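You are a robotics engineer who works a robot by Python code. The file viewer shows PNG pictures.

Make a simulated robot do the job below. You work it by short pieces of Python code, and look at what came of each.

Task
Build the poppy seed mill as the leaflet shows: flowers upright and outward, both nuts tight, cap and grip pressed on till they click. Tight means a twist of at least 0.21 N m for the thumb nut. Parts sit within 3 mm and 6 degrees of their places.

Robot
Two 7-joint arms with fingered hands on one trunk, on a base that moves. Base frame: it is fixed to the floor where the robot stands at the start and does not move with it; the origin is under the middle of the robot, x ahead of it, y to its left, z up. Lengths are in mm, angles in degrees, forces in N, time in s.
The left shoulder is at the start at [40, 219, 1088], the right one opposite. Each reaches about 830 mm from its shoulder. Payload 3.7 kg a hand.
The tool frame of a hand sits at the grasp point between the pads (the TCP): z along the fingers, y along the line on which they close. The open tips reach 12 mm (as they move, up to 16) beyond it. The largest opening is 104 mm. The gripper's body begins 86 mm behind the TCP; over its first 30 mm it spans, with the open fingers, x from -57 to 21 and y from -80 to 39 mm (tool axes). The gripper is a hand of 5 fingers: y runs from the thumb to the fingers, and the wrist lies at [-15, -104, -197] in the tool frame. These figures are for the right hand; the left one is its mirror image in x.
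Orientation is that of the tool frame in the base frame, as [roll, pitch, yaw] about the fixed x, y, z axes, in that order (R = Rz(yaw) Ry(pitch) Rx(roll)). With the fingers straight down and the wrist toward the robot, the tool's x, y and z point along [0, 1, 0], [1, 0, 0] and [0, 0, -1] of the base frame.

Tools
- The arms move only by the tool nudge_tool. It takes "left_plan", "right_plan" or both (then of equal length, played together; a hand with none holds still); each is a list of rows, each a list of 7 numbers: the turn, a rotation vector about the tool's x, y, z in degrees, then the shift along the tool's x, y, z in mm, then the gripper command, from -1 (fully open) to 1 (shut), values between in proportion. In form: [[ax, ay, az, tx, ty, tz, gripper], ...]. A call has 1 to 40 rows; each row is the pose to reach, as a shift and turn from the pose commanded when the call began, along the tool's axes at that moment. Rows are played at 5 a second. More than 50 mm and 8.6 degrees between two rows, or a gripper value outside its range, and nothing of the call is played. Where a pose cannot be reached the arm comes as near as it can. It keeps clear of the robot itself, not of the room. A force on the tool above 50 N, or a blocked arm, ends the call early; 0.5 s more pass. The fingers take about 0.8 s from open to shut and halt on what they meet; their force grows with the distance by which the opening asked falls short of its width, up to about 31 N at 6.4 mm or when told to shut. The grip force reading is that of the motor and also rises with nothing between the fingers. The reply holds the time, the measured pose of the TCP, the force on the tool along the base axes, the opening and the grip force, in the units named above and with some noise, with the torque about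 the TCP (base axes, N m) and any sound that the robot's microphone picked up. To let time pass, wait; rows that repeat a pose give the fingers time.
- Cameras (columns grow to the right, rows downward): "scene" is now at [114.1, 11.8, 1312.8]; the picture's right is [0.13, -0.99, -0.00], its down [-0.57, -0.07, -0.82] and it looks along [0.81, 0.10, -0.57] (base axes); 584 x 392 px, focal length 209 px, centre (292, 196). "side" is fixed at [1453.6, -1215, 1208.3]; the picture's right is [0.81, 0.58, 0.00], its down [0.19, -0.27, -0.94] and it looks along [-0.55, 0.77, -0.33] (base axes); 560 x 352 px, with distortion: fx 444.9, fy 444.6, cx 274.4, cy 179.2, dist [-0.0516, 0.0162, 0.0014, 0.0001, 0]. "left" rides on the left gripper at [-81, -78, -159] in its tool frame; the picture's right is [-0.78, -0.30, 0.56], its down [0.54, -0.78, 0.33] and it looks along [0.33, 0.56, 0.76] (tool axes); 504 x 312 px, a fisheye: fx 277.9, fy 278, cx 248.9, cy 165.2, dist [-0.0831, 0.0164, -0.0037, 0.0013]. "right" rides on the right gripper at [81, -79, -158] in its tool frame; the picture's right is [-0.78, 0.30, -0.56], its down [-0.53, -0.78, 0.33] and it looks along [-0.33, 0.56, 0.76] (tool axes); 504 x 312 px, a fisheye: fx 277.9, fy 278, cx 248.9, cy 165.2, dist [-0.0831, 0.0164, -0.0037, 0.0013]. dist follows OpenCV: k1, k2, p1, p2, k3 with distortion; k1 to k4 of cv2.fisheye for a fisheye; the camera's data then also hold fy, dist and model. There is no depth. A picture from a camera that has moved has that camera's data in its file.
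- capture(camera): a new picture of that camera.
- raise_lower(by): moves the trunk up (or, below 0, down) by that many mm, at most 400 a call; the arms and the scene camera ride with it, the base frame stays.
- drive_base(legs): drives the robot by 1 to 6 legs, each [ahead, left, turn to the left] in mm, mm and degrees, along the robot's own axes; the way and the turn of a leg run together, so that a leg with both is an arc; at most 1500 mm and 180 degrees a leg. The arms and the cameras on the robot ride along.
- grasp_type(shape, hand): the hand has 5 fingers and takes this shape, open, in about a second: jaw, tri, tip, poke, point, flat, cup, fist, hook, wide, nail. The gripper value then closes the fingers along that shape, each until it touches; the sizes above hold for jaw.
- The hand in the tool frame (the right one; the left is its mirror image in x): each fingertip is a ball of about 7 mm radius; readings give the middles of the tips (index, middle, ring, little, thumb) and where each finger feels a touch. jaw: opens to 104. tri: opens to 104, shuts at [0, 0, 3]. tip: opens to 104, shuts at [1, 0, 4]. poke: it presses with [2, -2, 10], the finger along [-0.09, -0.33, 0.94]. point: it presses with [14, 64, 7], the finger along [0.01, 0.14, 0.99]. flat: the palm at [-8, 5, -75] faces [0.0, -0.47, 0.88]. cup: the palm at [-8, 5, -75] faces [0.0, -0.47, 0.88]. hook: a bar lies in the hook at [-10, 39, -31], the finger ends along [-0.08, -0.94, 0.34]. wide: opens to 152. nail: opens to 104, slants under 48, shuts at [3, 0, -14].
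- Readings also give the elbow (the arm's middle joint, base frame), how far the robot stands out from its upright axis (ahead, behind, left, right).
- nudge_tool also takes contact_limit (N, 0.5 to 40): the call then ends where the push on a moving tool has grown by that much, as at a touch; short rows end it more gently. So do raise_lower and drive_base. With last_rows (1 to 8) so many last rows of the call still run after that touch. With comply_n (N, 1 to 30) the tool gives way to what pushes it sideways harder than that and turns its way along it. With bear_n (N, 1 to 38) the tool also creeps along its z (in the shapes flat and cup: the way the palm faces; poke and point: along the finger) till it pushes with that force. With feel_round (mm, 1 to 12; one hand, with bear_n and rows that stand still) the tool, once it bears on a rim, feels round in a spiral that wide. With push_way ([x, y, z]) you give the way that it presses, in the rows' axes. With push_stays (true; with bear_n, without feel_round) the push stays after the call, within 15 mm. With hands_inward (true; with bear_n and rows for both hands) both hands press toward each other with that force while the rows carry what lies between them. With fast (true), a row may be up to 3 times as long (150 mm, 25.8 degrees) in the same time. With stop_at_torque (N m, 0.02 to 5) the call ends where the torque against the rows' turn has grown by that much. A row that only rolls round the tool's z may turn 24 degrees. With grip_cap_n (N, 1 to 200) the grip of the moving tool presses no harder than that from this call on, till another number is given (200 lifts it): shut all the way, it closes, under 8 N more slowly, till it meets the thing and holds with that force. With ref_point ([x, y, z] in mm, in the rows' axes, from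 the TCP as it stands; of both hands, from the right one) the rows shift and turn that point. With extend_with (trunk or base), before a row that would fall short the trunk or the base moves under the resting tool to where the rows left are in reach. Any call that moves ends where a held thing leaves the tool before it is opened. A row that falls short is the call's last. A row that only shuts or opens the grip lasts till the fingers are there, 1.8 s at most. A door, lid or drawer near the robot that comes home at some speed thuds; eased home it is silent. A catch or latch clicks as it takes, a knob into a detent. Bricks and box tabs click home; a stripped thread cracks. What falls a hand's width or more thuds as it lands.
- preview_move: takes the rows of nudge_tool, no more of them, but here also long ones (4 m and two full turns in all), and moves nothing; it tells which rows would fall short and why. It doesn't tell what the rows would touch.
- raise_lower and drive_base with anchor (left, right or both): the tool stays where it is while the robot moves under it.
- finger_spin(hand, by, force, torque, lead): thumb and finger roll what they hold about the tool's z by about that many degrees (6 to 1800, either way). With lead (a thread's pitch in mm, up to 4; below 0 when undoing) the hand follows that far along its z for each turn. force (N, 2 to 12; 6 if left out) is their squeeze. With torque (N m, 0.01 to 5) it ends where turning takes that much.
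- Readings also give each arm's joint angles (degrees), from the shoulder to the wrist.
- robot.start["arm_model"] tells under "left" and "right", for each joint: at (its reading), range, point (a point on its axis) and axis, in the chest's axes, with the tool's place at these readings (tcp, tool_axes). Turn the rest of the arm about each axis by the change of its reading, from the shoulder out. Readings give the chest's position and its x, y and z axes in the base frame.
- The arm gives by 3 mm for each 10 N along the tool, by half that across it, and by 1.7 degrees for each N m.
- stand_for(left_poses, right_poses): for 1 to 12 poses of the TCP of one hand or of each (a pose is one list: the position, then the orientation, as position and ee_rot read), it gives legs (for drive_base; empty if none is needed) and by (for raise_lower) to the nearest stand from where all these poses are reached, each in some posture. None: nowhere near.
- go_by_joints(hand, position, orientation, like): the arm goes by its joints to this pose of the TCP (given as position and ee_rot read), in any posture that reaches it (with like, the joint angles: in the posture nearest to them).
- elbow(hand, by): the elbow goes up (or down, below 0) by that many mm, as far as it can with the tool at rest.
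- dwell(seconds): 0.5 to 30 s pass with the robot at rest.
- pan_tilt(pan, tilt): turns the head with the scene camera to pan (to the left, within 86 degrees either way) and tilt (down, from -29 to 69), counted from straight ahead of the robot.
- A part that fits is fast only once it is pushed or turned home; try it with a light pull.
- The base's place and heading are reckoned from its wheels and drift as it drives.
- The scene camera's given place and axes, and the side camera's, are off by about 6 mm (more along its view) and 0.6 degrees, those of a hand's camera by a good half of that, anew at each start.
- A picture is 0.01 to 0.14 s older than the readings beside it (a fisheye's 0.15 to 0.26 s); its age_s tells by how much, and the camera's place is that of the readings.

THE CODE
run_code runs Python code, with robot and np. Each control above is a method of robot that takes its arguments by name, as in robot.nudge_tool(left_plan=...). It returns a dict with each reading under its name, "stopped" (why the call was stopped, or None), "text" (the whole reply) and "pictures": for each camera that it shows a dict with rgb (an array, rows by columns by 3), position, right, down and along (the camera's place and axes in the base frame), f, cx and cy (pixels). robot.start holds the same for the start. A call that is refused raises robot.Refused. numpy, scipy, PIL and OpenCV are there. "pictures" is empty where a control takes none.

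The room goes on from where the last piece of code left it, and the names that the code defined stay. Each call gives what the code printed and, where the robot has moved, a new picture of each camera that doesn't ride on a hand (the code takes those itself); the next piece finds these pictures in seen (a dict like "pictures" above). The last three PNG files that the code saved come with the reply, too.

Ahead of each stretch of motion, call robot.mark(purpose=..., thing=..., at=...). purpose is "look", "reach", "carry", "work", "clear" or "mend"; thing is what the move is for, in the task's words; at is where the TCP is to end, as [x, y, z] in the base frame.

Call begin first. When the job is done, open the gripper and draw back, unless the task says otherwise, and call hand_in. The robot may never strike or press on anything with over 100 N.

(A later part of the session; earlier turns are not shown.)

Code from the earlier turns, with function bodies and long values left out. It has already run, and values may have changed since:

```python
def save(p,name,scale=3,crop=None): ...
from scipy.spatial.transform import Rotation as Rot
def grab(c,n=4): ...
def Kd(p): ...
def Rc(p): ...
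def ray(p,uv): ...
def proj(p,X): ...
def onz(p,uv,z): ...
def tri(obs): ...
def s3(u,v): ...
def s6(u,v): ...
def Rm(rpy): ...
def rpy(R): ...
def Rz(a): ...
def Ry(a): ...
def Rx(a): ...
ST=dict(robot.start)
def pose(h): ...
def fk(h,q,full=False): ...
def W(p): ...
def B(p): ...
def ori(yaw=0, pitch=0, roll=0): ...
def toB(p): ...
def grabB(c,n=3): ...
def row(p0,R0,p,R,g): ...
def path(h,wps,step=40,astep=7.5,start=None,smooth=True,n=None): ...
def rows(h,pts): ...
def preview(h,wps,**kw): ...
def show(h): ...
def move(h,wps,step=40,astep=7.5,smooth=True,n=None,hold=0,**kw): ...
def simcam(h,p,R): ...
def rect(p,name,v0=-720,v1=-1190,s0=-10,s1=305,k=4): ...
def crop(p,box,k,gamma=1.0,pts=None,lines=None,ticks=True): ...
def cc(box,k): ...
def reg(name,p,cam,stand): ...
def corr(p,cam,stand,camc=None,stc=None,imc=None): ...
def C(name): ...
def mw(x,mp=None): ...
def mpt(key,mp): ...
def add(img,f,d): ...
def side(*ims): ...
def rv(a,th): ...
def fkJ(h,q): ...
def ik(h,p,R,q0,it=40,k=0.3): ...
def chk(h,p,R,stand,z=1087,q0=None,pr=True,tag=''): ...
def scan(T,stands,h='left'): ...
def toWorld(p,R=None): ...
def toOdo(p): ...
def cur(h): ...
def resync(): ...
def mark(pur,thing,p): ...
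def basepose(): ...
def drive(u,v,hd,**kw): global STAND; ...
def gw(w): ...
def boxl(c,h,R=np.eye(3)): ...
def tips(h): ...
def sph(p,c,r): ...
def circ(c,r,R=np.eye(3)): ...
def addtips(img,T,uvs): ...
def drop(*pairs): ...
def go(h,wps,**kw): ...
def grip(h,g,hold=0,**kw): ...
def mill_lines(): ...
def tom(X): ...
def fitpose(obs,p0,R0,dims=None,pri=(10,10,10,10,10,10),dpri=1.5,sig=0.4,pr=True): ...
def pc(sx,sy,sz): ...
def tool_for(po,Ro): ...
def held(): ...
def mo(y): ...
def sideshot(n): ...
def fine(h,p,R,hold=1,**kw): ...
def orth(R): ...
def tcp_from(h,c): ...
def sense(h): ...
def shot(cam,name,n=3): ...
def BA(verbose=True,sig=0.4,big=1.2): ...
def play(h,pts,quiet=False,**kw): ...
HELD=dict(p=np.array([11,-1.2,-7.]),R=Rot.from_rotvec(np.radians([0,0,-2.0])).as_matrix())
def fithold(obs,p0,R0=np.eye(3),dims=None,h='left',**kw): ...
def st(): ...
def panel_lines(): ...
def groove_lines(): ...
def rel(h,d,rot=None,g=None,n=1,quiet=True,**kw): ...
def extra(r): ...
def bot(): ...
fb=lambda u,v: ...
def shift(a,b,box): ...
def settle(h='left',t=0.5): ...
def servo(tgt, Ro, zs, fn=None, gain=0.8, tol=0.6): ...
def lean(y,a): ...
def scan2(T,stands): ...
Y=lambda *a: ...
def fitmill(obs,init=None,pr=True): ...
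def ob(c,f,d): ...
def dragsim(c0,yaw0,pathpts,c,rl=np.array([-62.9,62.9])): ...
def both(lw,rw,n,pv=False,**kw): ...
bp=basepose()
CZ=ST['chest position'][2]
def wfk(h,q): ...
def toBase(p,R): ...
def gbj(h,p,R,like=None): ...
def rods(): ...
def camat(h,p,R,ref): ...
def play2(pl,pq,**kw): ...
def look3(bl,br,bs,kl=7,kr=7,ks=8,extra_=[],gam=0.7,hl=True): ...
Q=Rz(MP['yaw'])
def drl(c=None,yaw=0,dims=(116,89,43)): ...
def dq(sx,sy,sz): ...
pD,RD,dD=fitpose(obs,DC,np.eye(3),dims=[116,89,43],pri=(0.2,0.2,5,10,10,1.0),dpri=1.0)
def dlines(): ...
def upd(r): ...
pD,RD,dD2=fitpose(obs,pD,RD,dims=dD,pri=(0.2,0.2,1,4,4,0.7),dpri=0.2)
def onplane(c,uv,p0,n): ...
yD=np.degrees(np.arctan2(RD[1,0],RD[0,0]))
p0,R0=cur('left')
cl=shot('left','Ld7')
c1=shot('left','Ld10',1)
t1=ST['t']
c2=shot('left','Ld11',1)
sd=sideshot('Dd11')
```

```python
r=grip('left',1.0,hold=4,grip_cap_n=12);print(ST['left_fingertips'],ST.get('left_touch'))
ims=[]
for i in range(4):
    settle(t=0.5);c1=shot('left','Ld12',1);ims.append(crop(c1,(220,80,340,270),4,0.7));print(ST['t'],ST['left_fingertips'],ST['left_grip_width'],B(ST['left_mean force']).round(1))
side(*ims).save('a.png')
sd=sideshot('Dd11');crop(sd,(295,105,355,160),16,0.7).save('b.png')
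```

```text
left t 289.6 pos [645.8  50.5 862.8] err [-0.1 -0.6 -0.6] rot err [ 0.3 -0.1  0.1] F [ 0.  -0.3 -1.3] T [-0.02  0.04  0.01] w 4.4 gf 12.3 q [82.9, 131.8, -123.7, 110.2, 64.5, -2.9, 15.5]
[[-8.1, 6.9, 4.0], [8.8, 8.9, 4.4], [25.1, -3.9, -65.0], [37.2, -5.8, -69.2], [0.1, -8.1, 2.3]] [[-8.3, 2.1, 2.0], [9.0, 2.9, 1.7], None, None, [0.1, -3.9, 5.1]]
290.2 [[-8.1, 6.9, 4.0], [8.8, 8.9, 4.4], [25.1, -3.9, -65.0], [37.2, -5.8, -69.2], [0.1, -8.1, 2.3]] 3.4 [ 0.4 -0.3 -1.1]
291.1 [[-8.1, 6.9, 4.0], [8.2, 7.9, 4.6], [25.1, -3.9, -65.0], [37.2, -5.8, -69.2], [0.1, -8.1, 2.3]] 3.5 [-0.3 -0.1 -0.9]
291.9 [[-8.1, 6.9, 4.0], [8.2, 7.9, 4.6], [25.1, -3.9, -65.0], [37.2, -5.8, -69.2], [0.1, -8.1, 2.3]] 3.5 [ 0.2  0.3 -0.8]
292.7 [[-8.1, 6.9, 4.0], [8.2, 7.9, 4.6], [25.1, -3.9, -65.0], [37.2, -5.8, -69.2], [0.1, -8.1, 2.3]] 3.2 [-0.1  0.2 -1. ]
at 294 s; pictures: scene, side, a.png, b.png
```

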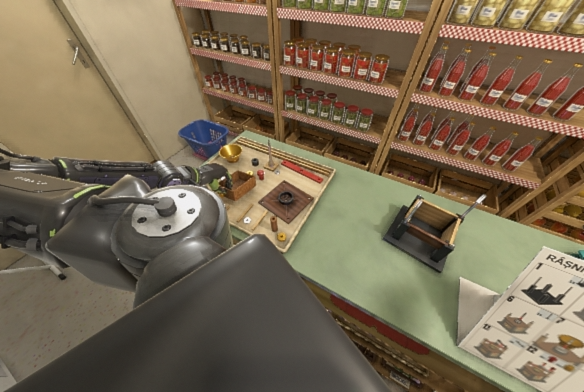

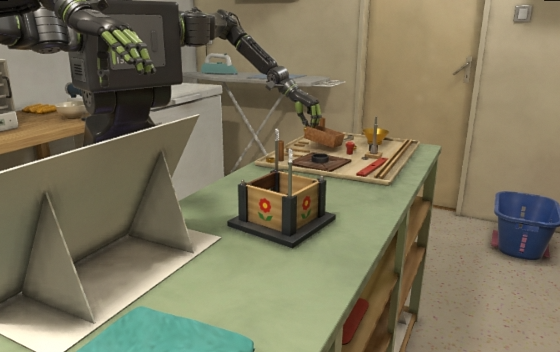

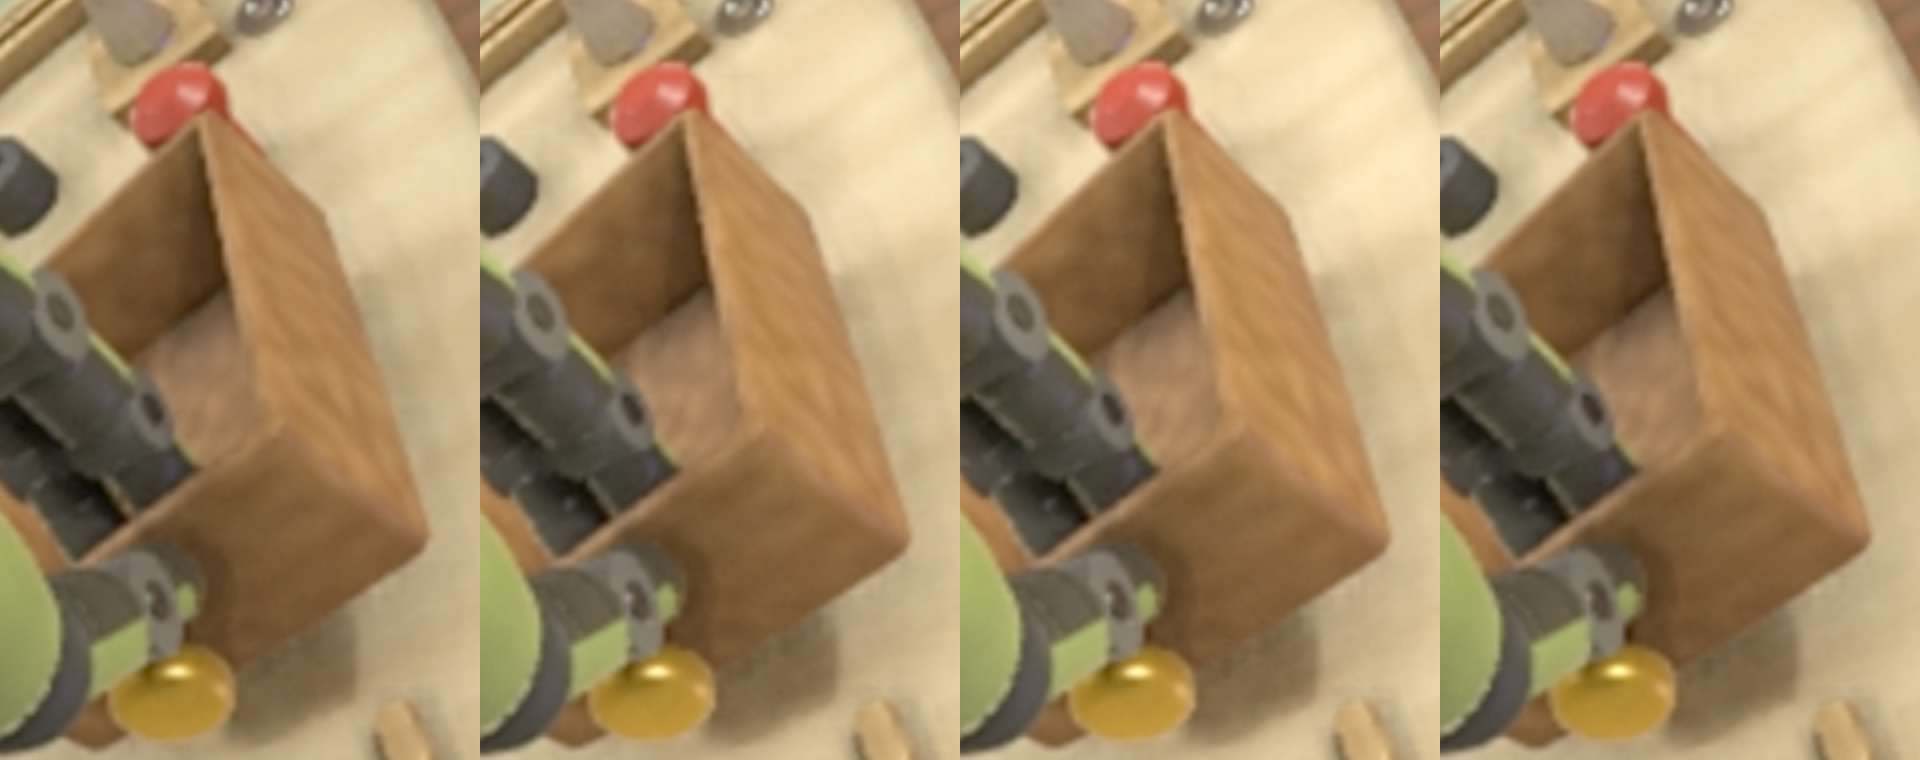

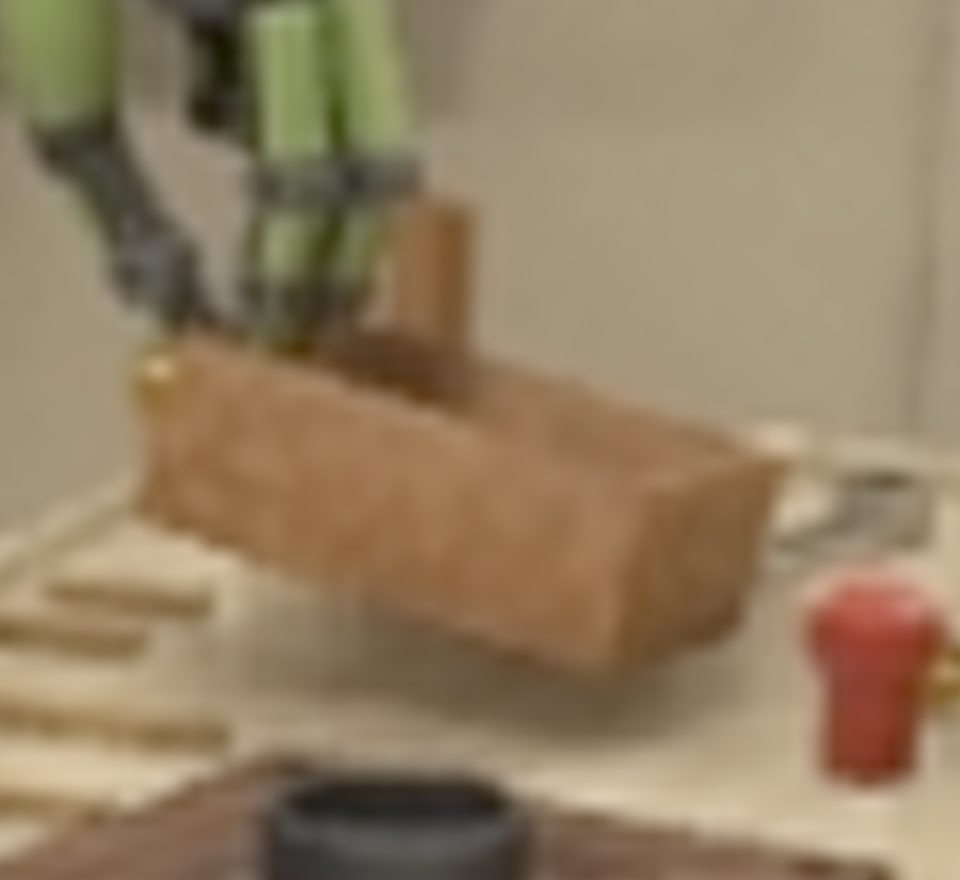

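```python
f=cc((220,80),4);hh=cc((295,105),16)
obs=[(c1,dq(1,-1,0),f(208,108)),(c1,dq(1,-1,1),f(327,210)),(c1,dq(-1,-1,0),f(282,432)),(c1,dq(-1,-1,1),f(432,542)),(c1,dq(-1,1,1),f(96,749))]
obs_s=[(sd,dq(-1,-1,0),hh(178,338)),(sd,dq(-1,-1,1),hh(138,505)),(sd,dq(1,-1,0),hh(648,500)),(sd,dq(1,-1,1),hh(603,683)),(sd,dq(1,1,0),hh(795,460)),(sd,dq(1,1,1),hh(738,637))]
Hd0=dict(HELD)
fithold(obs,Hd0['p'],Hd0['R'],dims=dD,dpri=0.1,pri=(30,30,30,30,30,30))
po,Ro=held();print(po.round(1),Rot.from_matrix(Ro).as_euler('xyz',degrees=True).round(1))
def dcorn():
    po,Ro=held();return {n:(po+Ro@np.array(dq(*s)(dD))).round(1) for n,s in dict(FRt=(-1,-1,0),FLt=(-1,1,0),FRb=(-1,-1,1),FLb=(-1,1,1),BRt=(1,-1,0),BLt=(1,1,0),BRb=(1,-1,1),BLb=(1,1,1)).items()}
print(dcorn());p,R=cur('left');print('TCP in drawer',(Ro.T@(p-po)).round(1),[(Ro.T@(t-po)).round(1) for t in tips('left')])
side(crop(c1,(180,80,340,280),5,0.7,lines=dlines()),crop(sd,(295,105,355,160),16,0.7,lines=dlines())).save('a.png')
for a in(0,-5,-10):
    Rt=Q@Ry(-a)@HELD['R'].T
    for x in(-200,-150,-100):
        chk('left',mw([x,-9,42]),Rt,bp,z=CZ,tag='%d %d'%(a,x))
    print('cam',(mw([-200,-9,42])+Rt@[-81,-78,-159]).round(),'wrist',(mw([-200,-9,42])+Rt@[15,-104,-197]).round())
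```

```text
fit [ -7.5  22.5  -0.9  -2.2  -2.6 -27.7] dims [116.8  90.   43.5] sd [0.3 0.2 0.2 0.4 0.3 0.7 0.1 0.1 0.1] res [ 0.4 -0.3 -0.7  0.1 -0.2 -0.5  0.1  0.8  0.4 -0.2]
held [ 8.2 53.4 21.9] [-117.  -118.4  -31.7]
[703.   55.9 852.6] [-7.5 10.6 -5. ]
{'FRt': array([642.9,  16.4, 869. ]), 'FLt': array([648.6, 105.4, 857.5]), 'FRb': array([634.5,  11.4, 826.5]), 'FLb': array([640.2, 100.5, 815. ]), 'BRt': array([757.3,   6.3, 847.6]), 'BLt': array([763. ,  95.3, 836.1]), 'BRb': array([748.9,   1.4, 805.1]), 'BLb': array([754.6,  90.4, 793.6])}
TCP in drawer [-57.4 -10.2  -1.6] [array([-49.2, -17.8,  -3.7]), array([-48.7,  -1.6,  -1.7]), array([-87. ,   6.1,  59.5]), array([-90.8,  17.6,  64.1]), array([-64. ,  -9.7,  -6.9])]
0 -200     left err 0 margin 10 [  82   -1 -129  108   30 -105  136] elbow [ 640. -381. 1148.]
0 -150     left err 0 margin 14 [  77    8 -120  102   20 -101  121] elbow [ 652. -336. 1119.]
0 -100     left err 0 margin 27 [ 30   9 -60  95 -28 -88  66] elbow [ 528. -276.  934.]
cam [ 490. -642.  943.] wrist [ 465. -545.  980.]
-5 -200    left err 0 margin 13 [  82    3 -125  109   31 -102  131] elbow [ 648. -364. 1147.]
-5 -150    left err 0 margin 17 [  77   10 -117  103   23  -98  118] elbow [ 656. -325. 1121.]
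-5 -100    left err 0 margin 22 [  68   15 -102   95   13  -93  102] elbow [ 648. -294. 1079.]
cam [ 500. -643.  953.] wrist [ 478. -547.  994.]
-10 -200   left err 0 margin 16 [  82    6 -121  109   33  -99  126] elbow [ 654. -349. 1146.]
-10 -150   left err 0 margin 20 [  77   12 -113  102   27  -95  114] elbow [ 659. -316. 1123.]
-10 -100   left err 0 margin 25 [  70   15 -103   94   21  -90  101] elbow [ 654. -295. 1093.]
cam [ 510. -645.  964.] wrist [ 492. -550. 1007.]
at 294 s; pictures: a.png
```

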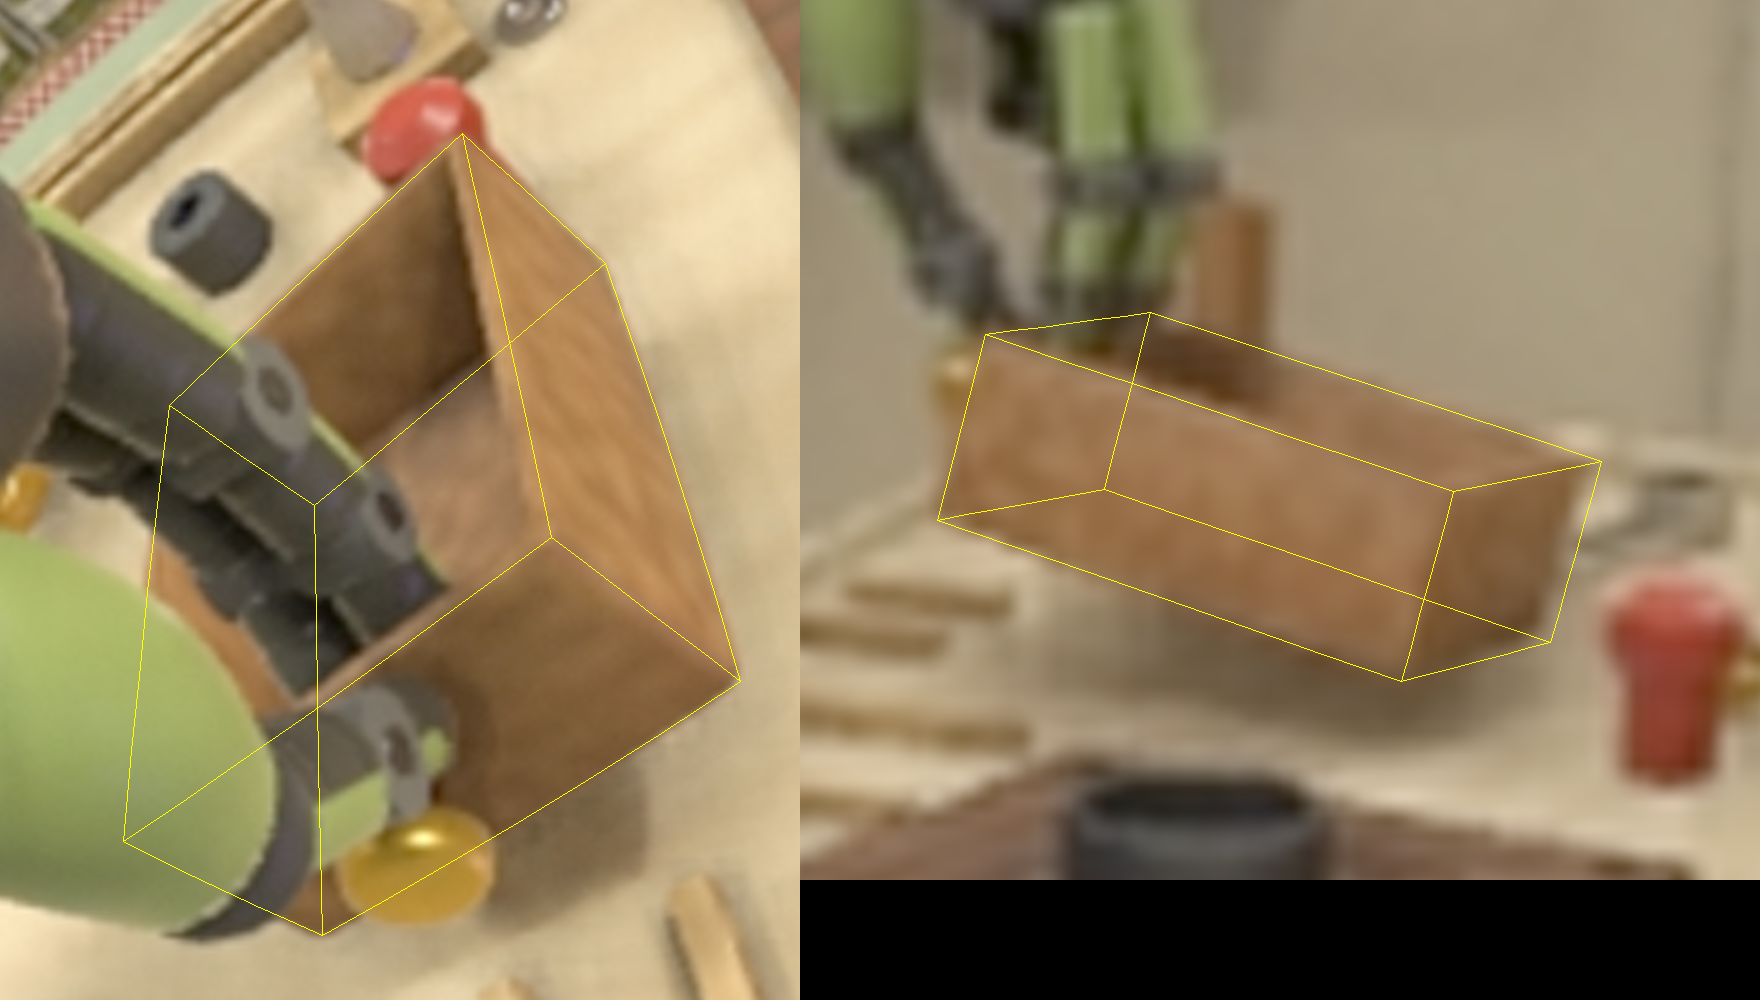

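```python
resync();p0,R0=cur('left');R12=Rz(yD)@lean(0,13)
mark('mend','drawer',np.array([646,48,823.]))
r=move('left',[(np.array([645.8,49.5,830.5]),R12,1.0)],n=6,contact_limit=4)
r=grip('left',gw(10),hold=1,quiet=True);print(ST['left_fingertips'],ST.get('left_touch'))
resync();p0,R0=cur('left')
r=move('left',[(np.array([646.5,47.5,820]),R12)],n=5,contact_limit=2.5)
print(ST['left_fingertips'],ST.get('left_touch'))
settle();cl=shot('left','Ld13');sd=sideshot('Dd13')
DL=boxl(pD-RD@[0,0,dD[2]/2],dD/2,RD)
side(crop(cl,(180,60,350,280),5,0.7,lines=DL),crop(sd,(295,105,355,160),16,0.7,lines=DL)).save('a.png')
```

```text
left t 296.1 pos [645.4  50.  830.1] err [-0.4  0.5 -0.4] rot err [0.1 0.2 0. ] F [-0.3  0.5 -0.4] T [-0.   -0.01  0.02] w 4.0 gf 11.6 q [91.4, 131.4, -131.7, 106.2, 61.5, -1.9, 14.1]
[[-8.9, 12.1, 2.8], [9.3, 11.4, 3.1], [25.3, -6.7, -62.2], [37.3, -6.2, -66.9], [-1.2, -10.9, 2.5]] None
left t 299.1 pos [646.4  47.2 820.8] err [-0.1 -0.3  0.8] rot err [-0.   0.2 -0.3] F [ 0.3 -1.   2.1] T [0.   0.02 0.01] w 9.7 gf 0.1 q [93.6, 131.2, -134.1, 105.1, 60.8, -1.4, 13.7]
[[-8.9, 12.1, 2.8], [9.2, 11.8, 3.9], [25.3, -6.5, -56.1], [36.1, -8.3, -61.2], [-0.5, -11.9, 2.7]] [None, None, None, None, [4.9, -14.6, 4.9]]
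at 300 s; pictures: scene, side, a.png
```

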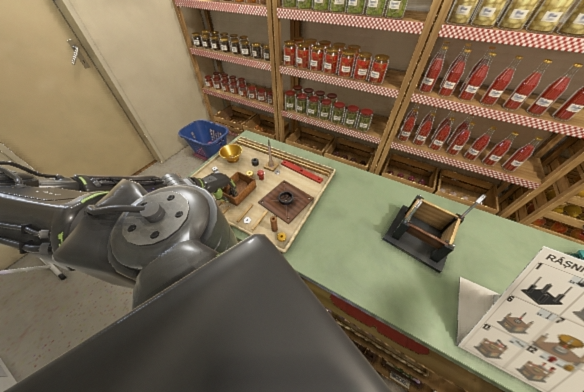

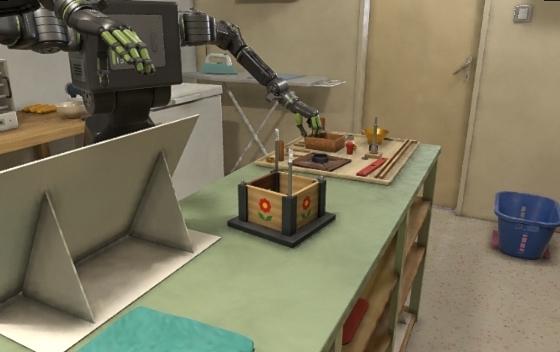

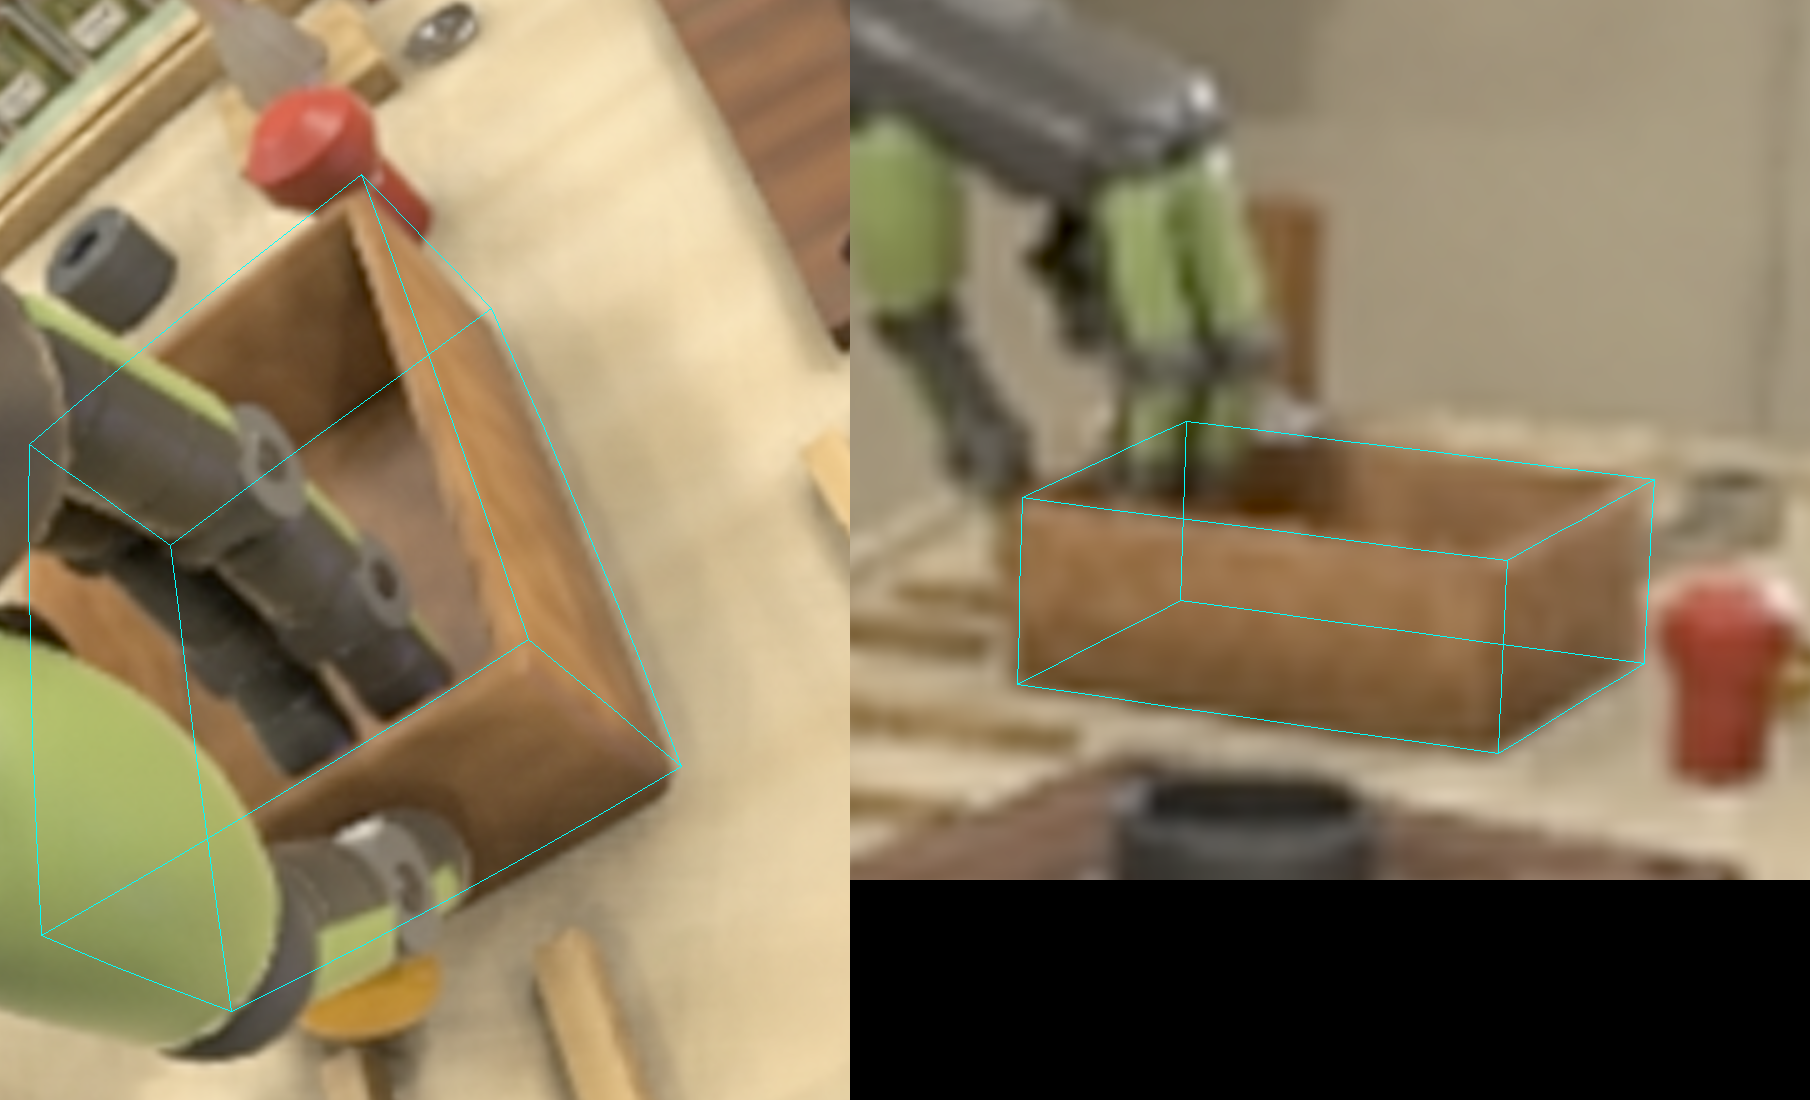

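```python
r=grip('left',1.0,hold=1,grip_cap_n=12);print(ST['left_fingertips'],ST.get('left_touch'))
resync();p0,R0=cur('left')
mark('carry','drawer',mw([-100,-12,34]))
r=move('left',[(p0+[0,0,25],R12),(p0+[8,0,55],R12)],n=7)
print(ST['left_fingertips'],ST.get('left_touch'))
settle();print(B(ST['left_mean force']));c1=shot('left','Ld14',1);settle();cl=shot('left','Ld15',1);sd=sideshot('Dd15')
side(crop(c1,(180,60,350,290),5,0.7),crop(cl,(180,60,350,290),5,0.7)).save('a.png');crop(sd,(295,100,355,155),16,0.7).save('b.png')
```

```text
left t 303.9 pos [647.   48.4 819.5] err [ 0.5  0.9 -0.5] rot err [-0.2  0.2 -0.2] F [-0.1  0.7  0.5] T [-0.    0.04  0.  ] w 1.4 gf 12.3 q [93.7, 131.0, -134.2, 104.9, 60.9, -1.3, 13.7]
[[-9.2, 4.8, 3.6], [7.7, 5.9, 3.4], [24.5, -6.8, -63.9], [36.3, -8.6, -68.0], [-0.6, -10.4, 3.2]] [[-8.6, 1.3, 3.5], [8.9, 1.1, 1.8], None, None, [0.3, -4.2, 4.1]]
left t 305.9 pos [653.9  47.1 874.5] err [-1.1 -1.3 -0. ] rot err [ 0.1 -0.1 -0. ] F [ 0.2 -0.7 -0.9] T [-0.02  0.05  0.01] w 1.3 gf 12.1 q [81.8, 131.7, -121.3, 111.2, 64.3, -3.2, 16.8]
[[-9.2, 4.8, 3.6], [7.2, 6.7, 3.9], [25.4, -4.0, -66.0], [36.8, -6.1, -70.8], [-0.6, -10.4, 3.2]] [[-8.3, 1.4, 2.4], [7.4, 1.2, 2.0], None, None, [0.4, -5.1, 4.0]]
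[ 0.11988475 -0.19242569 -0.94      ]
at 308 s; pictures: scene, side, a.png, b.png
```

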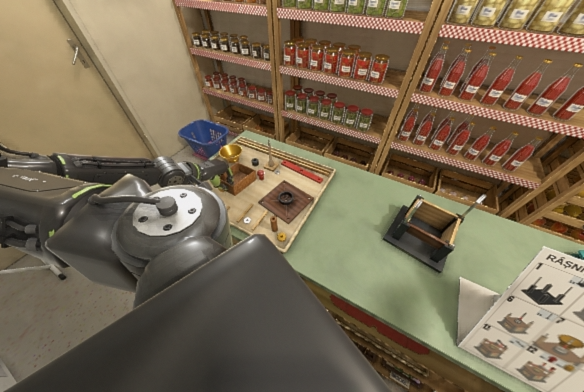

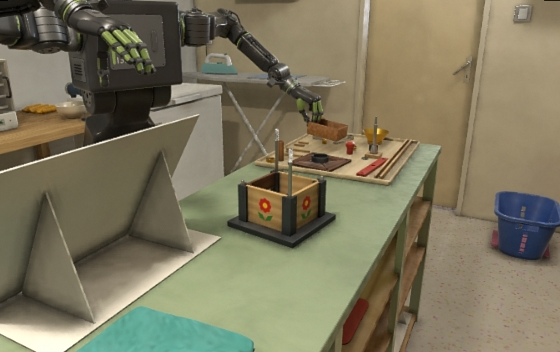

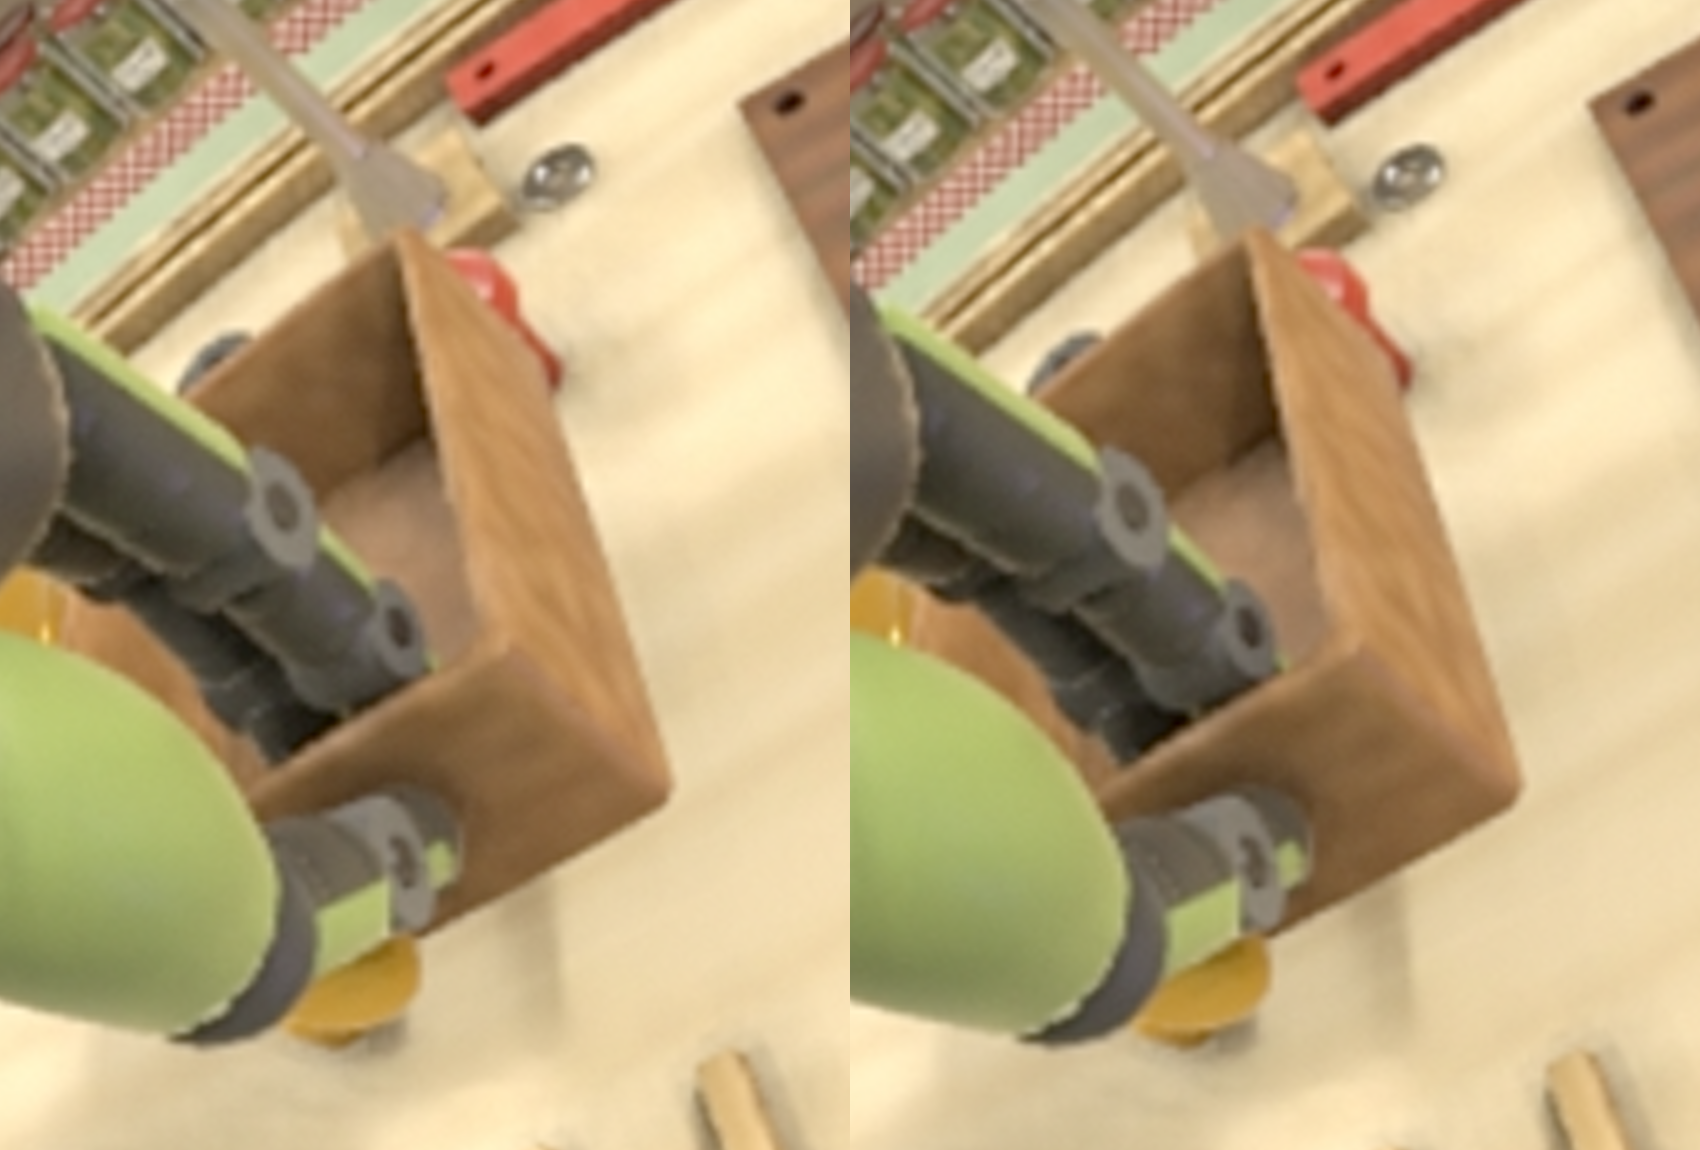

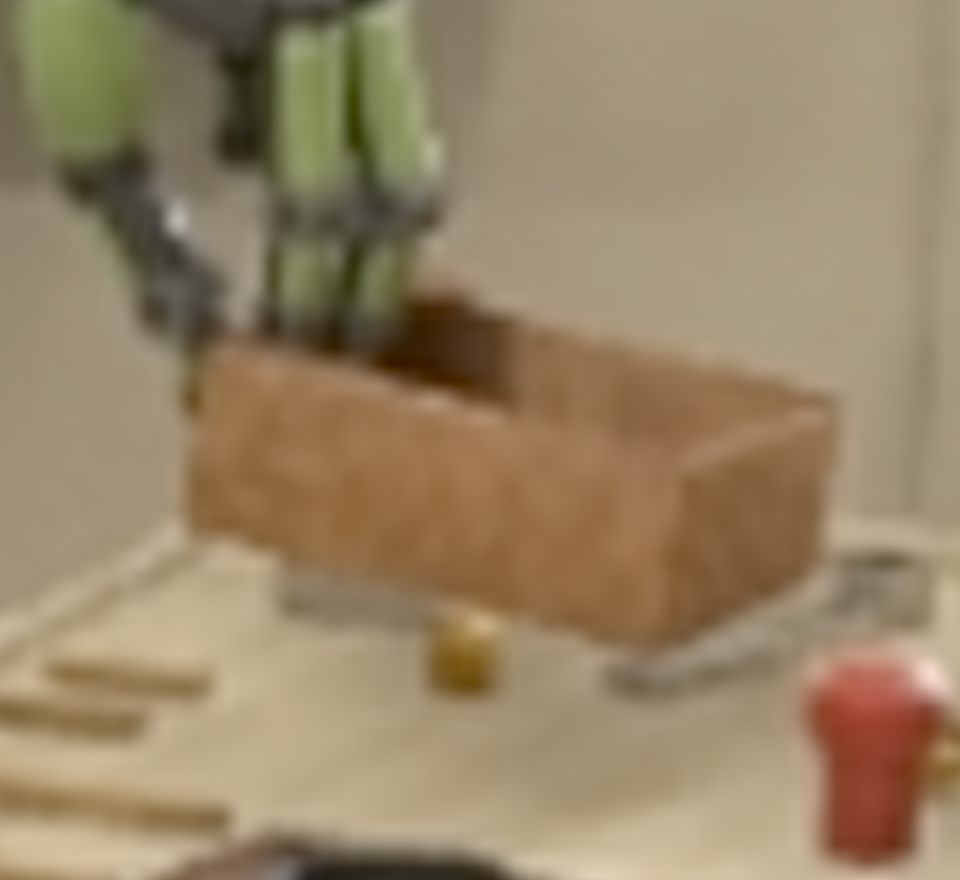

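```python
f=cc((180,60),5);hh=cc((295,100),16)
obs=[(cl,dq(1,-1,0),f(403,227)),(cl,dq(1,-1,1),f(553,385)),(cl,dq(-1,-1,0),f(512,652)),(cl,dq(-1,-1,1),f(677,798)),
(sd,dq(-1,-1,0),hh(208,343)),(sd,dq(-1,-1,1),hh(185,535)),(sd,dq(1,-1,0),hh(688,465)),(sd,dq(1,-1,1),hh(660,655)),(sd,dq(1,1,0),hh(843,398)),(sd,dq(1,1,1),hh(818,570))]
fithold(obs,HELD['p'],HELD['R'],dims=dD,dpri=0.1,pri=(30,30,30,30,30,30))
po,Ro=held();print(po.round(1),Rot.from_matrix(Ro).as_euler('xyz',degrees=True).round(1));p,R=cur('left');print('TCP in drawer',(Ro.T@(p-po)).round(1),[(Ro.T@(t-po)).round(1) for t in tips('left')])
resync()
def dtool(xb,y,zb,pitch,yaw=0):
    # drawer's back bottom edge centre at mill (xb,y,zb)
    Ro=Q@Rz(yaw)@Ry(pitch);return tool_for(mw([xb,y,zb])-Ro@[dD[0]/2,0,-dD[2]],Ro)
pA,RA=dtool(-86,0,9,2);print(pA,tom(pA))
pB,RB_=dtool(-95,90,18,3)
carry=[([700,-10,905],Rz(-6)@lean(0,13)),([745,-130,900],Rz(-12)@lean(0,14)),([745,-270,885],Rz(-15)@lean(0,15)),([700,-390,860],Rz(-14)@lean(0,16)),(pB,RB_),(pA,RA)]
print(pB)
preview('left',carry+[dtool(-40,0,1,1),dtool(5,0,1,0)],step=35,astep=8);
side(crop(cl,(180,60,350,290),5,0.7,lines=dlines()),crop(sd,(295,100,355,155),16,0.7,lines=dlines())).save('a.png')
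```

```text
fit [ 6.5 -1.7  1.5 -4.6  4.  12.1] dims [116.8  89.9  43.6] sd [0.4 0.2 0.2 0.4 0.3 0.4 0.1 0.1 0.1] res [ 1.6  1.1 -2.3 -2.  -0.4 -0.8  0.7  1.4  0.2 -0.  -0.2 -0.4  0.3  0.4
 -0.2  0.5 -0.   0.2 -0.7  0.9]
held [13.9 53.8  9.7] [-115.8 -116.6  -22.6]
[709.1  58.2 877.2] [-0.8  7.9 -3.7]
TCP in drawer [-53.6 -14.3 -10.5] [array([-47.7, -23.4, -12.3]), array([-46. ,  -7. , -11.6]), array([-81.3,   9.9,  50. ]), array([-85.1,  21.2,  53.9]), array([-62.1, -14.9, -17.3])]
[ 638.78223889 -572.89173041  841.7074078 ] [-196.73717473  -14.27746341   45.93284271]
[ 647.13887007 -482.89340588  852.63441293]
22 rows: every row is in reach
left fingertips at the last pose, as now bent (base frame): [[825.0, -467.0, 830.0], [826.0, -448.0, 830.0], [792.0, -434.0, 892.0], [788.0, -422.0, 896.0], [811.0, -458.0, 825.0]]
at 310 s; pictures: scene, side, a.png
```

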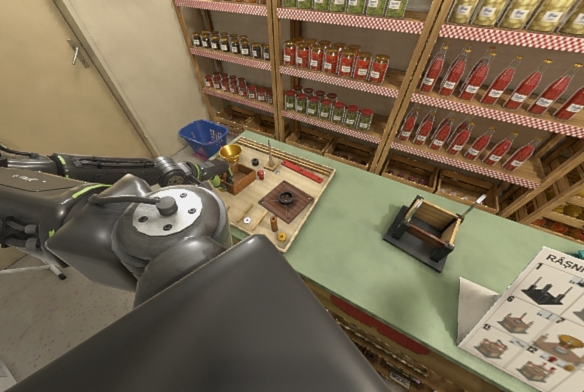

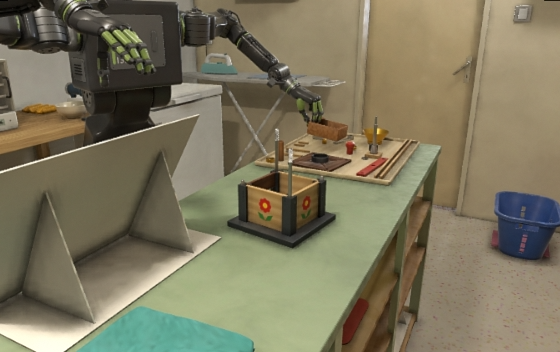

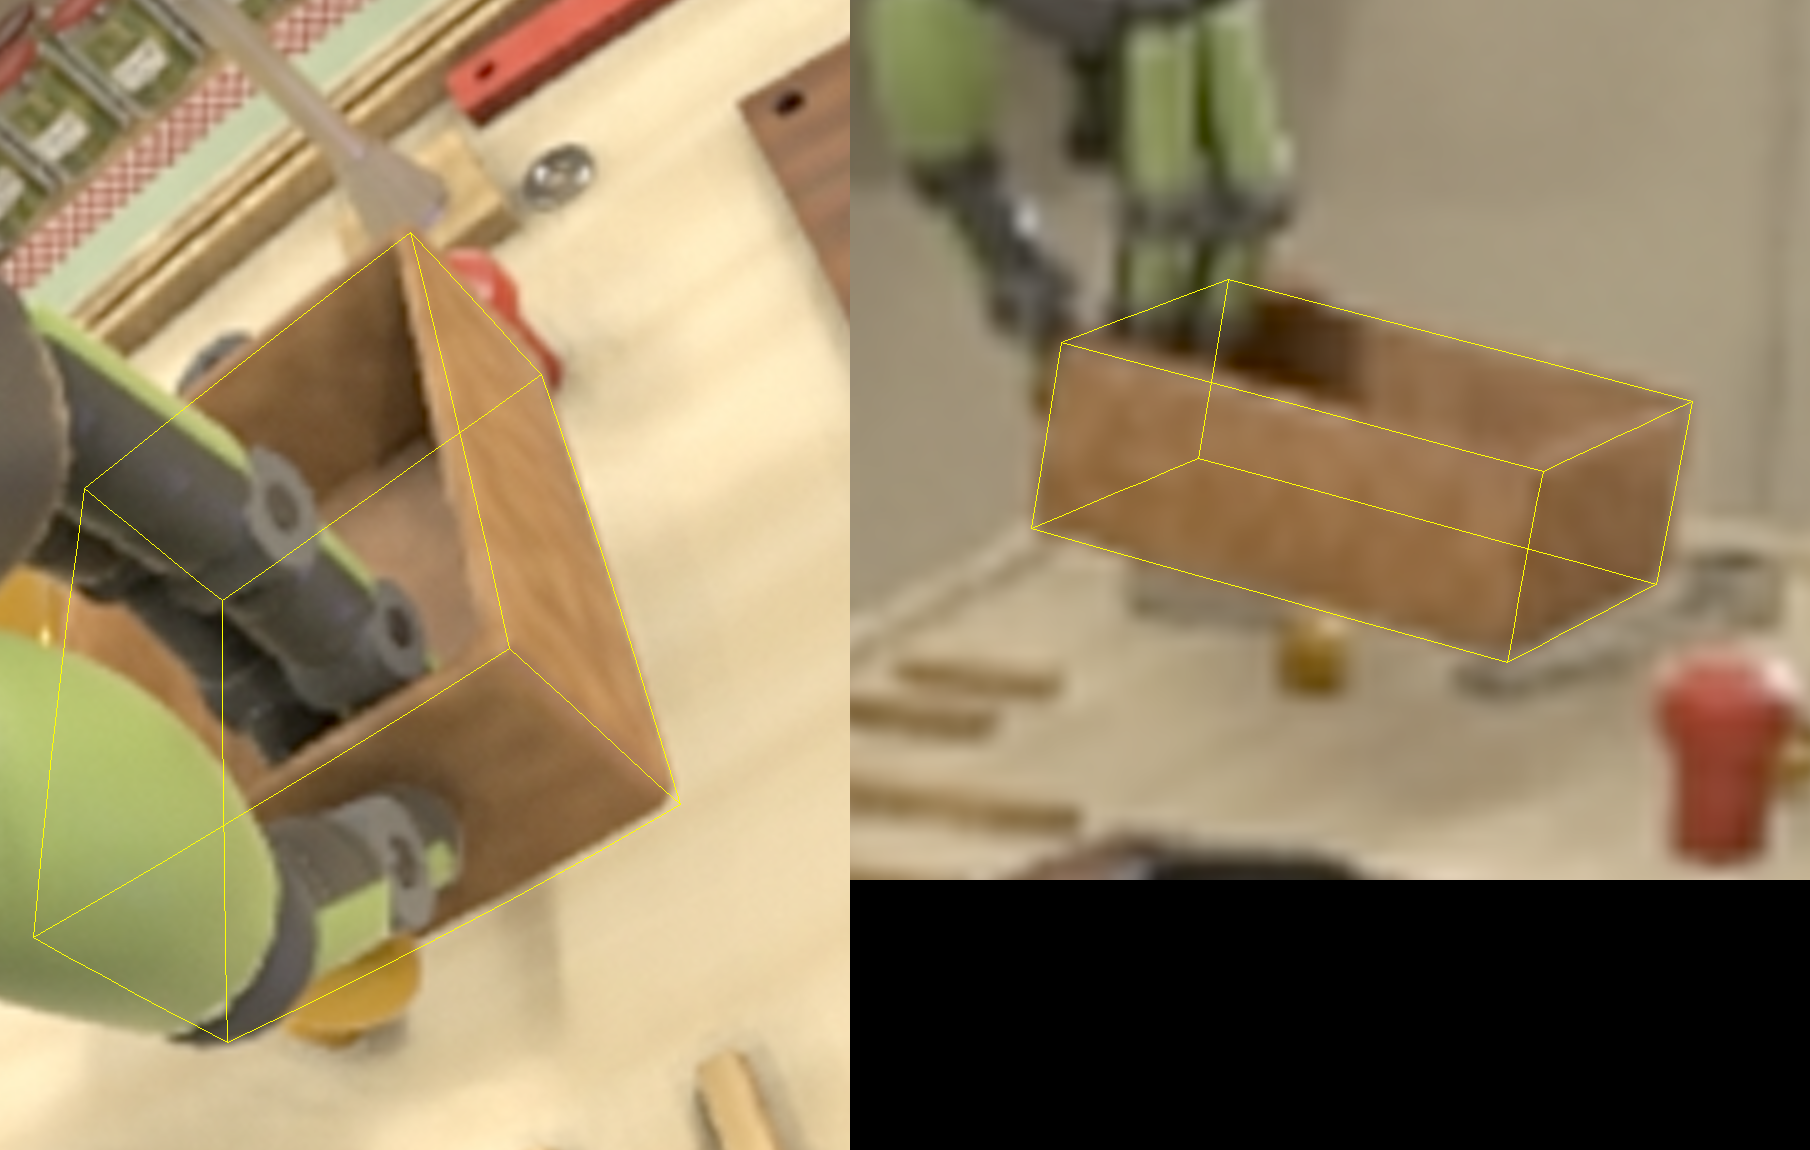

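```python
carry=[([662,35,905],Rz(-4)@lean(0,13)),([735,-120,902],Rz(-12)@lean(0,14)),([742,-260,885],Rz(-15)@lean(0,15)),([685,-385,862],Rz(-14)@lean(0,16)),(pB,RB_),(pA,RA)]
pts=path('left',carry,step=32,astep=8)
def boxdist(X,po,Ro,half):
    q=np.abs(Ro.T@(np.array(X)-po))-half;return np.linalg.norm(np.maximum(q,0))+min(q.max(),0)
obst={'grip':[(790+13*np.cos(a),15+13*np.sin(a),833) for a in np.linspace(0,6.3,9)],'shaft':[(883,24,z) for z in(850,880,910)],'sl1':[(631,-159,852)],'collar':[(752,-130,812)],
'FLpost':[mw([-70.5,y,z]) for y in(48.7,70.5) for z in(0,20,40,60,84)],'plate':[mw([-88.8,y,0]) for y in np.linspace(-88,88,9)]}
for k,Xs in obst.items():
    print(k,round(min(boxdist(X,p+R@HELD['p']-R@HELD['R']@[0,0,dD[2]/2],R@HELD['R'],dD/2) for X in Xs for p,R,g in path('left',carry,n=100)),1),end='; ')
t=robot.preview_move(left_plan=rows('left',pts))['text'];print(len(pts),t[:200])
assert 'every row' in t
r=play('left',pts);print(ST['left_fingertips'],ST.get('left_touch'))
settle();cl=shot('left','Ld16');cr=shot('right','Rd16');sd=sideshot('Dd16')
LL=mill_lines()+dlines()
crop(cl,(130,20,400,300),6,0.7,lines=LL).save('a.png')
side(crop(cr,(10,80,150,250),6,0.7,lines=LL),crop(sd,(175,140,305,260),8,0.7,lines=LL)).save('b.png')
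```

```text
grip 17.1; shaft 61.3; sl1 91.0; collar 49.1; FLpost 14.9; plate 9.1; 22 every row is in reach
left fingertips at the last pose, as now bent (base frame): [[735.0, -467.0, 841.0], [736.0, -448.0, 842.0], [704.0, -434.0, 905.0], [700.0, -422.0, 909.0], [720.0, -457.0, 838.0
left t 317.4 pos [ 641.2 -572.4  842.5] err [2.5 0.5 0.8] rot err [-0.   0.1  0.1] F [ 0.4  0.2 -1.1] T [0.01 0.05 0.03] w 0.5 gf 12.2 q [66.3, 14.0, -109.5, 111.4, 9.7, -105.2, 116.9]
[[-9.2, 4.8, 3.6], [7.8, 5.1, 4.5], [25.4, -4.0, -66.0], [36.8, -6.1, -70.8], [-0.6, -10.4, 3.2]] [[-8.3, 0.5, 1.9], [8.0, 1.1, 2.4], None, None, [0.4, -6.0, 4.3]]
at 319 s; pictures: scene, side, a.png, b.png
```

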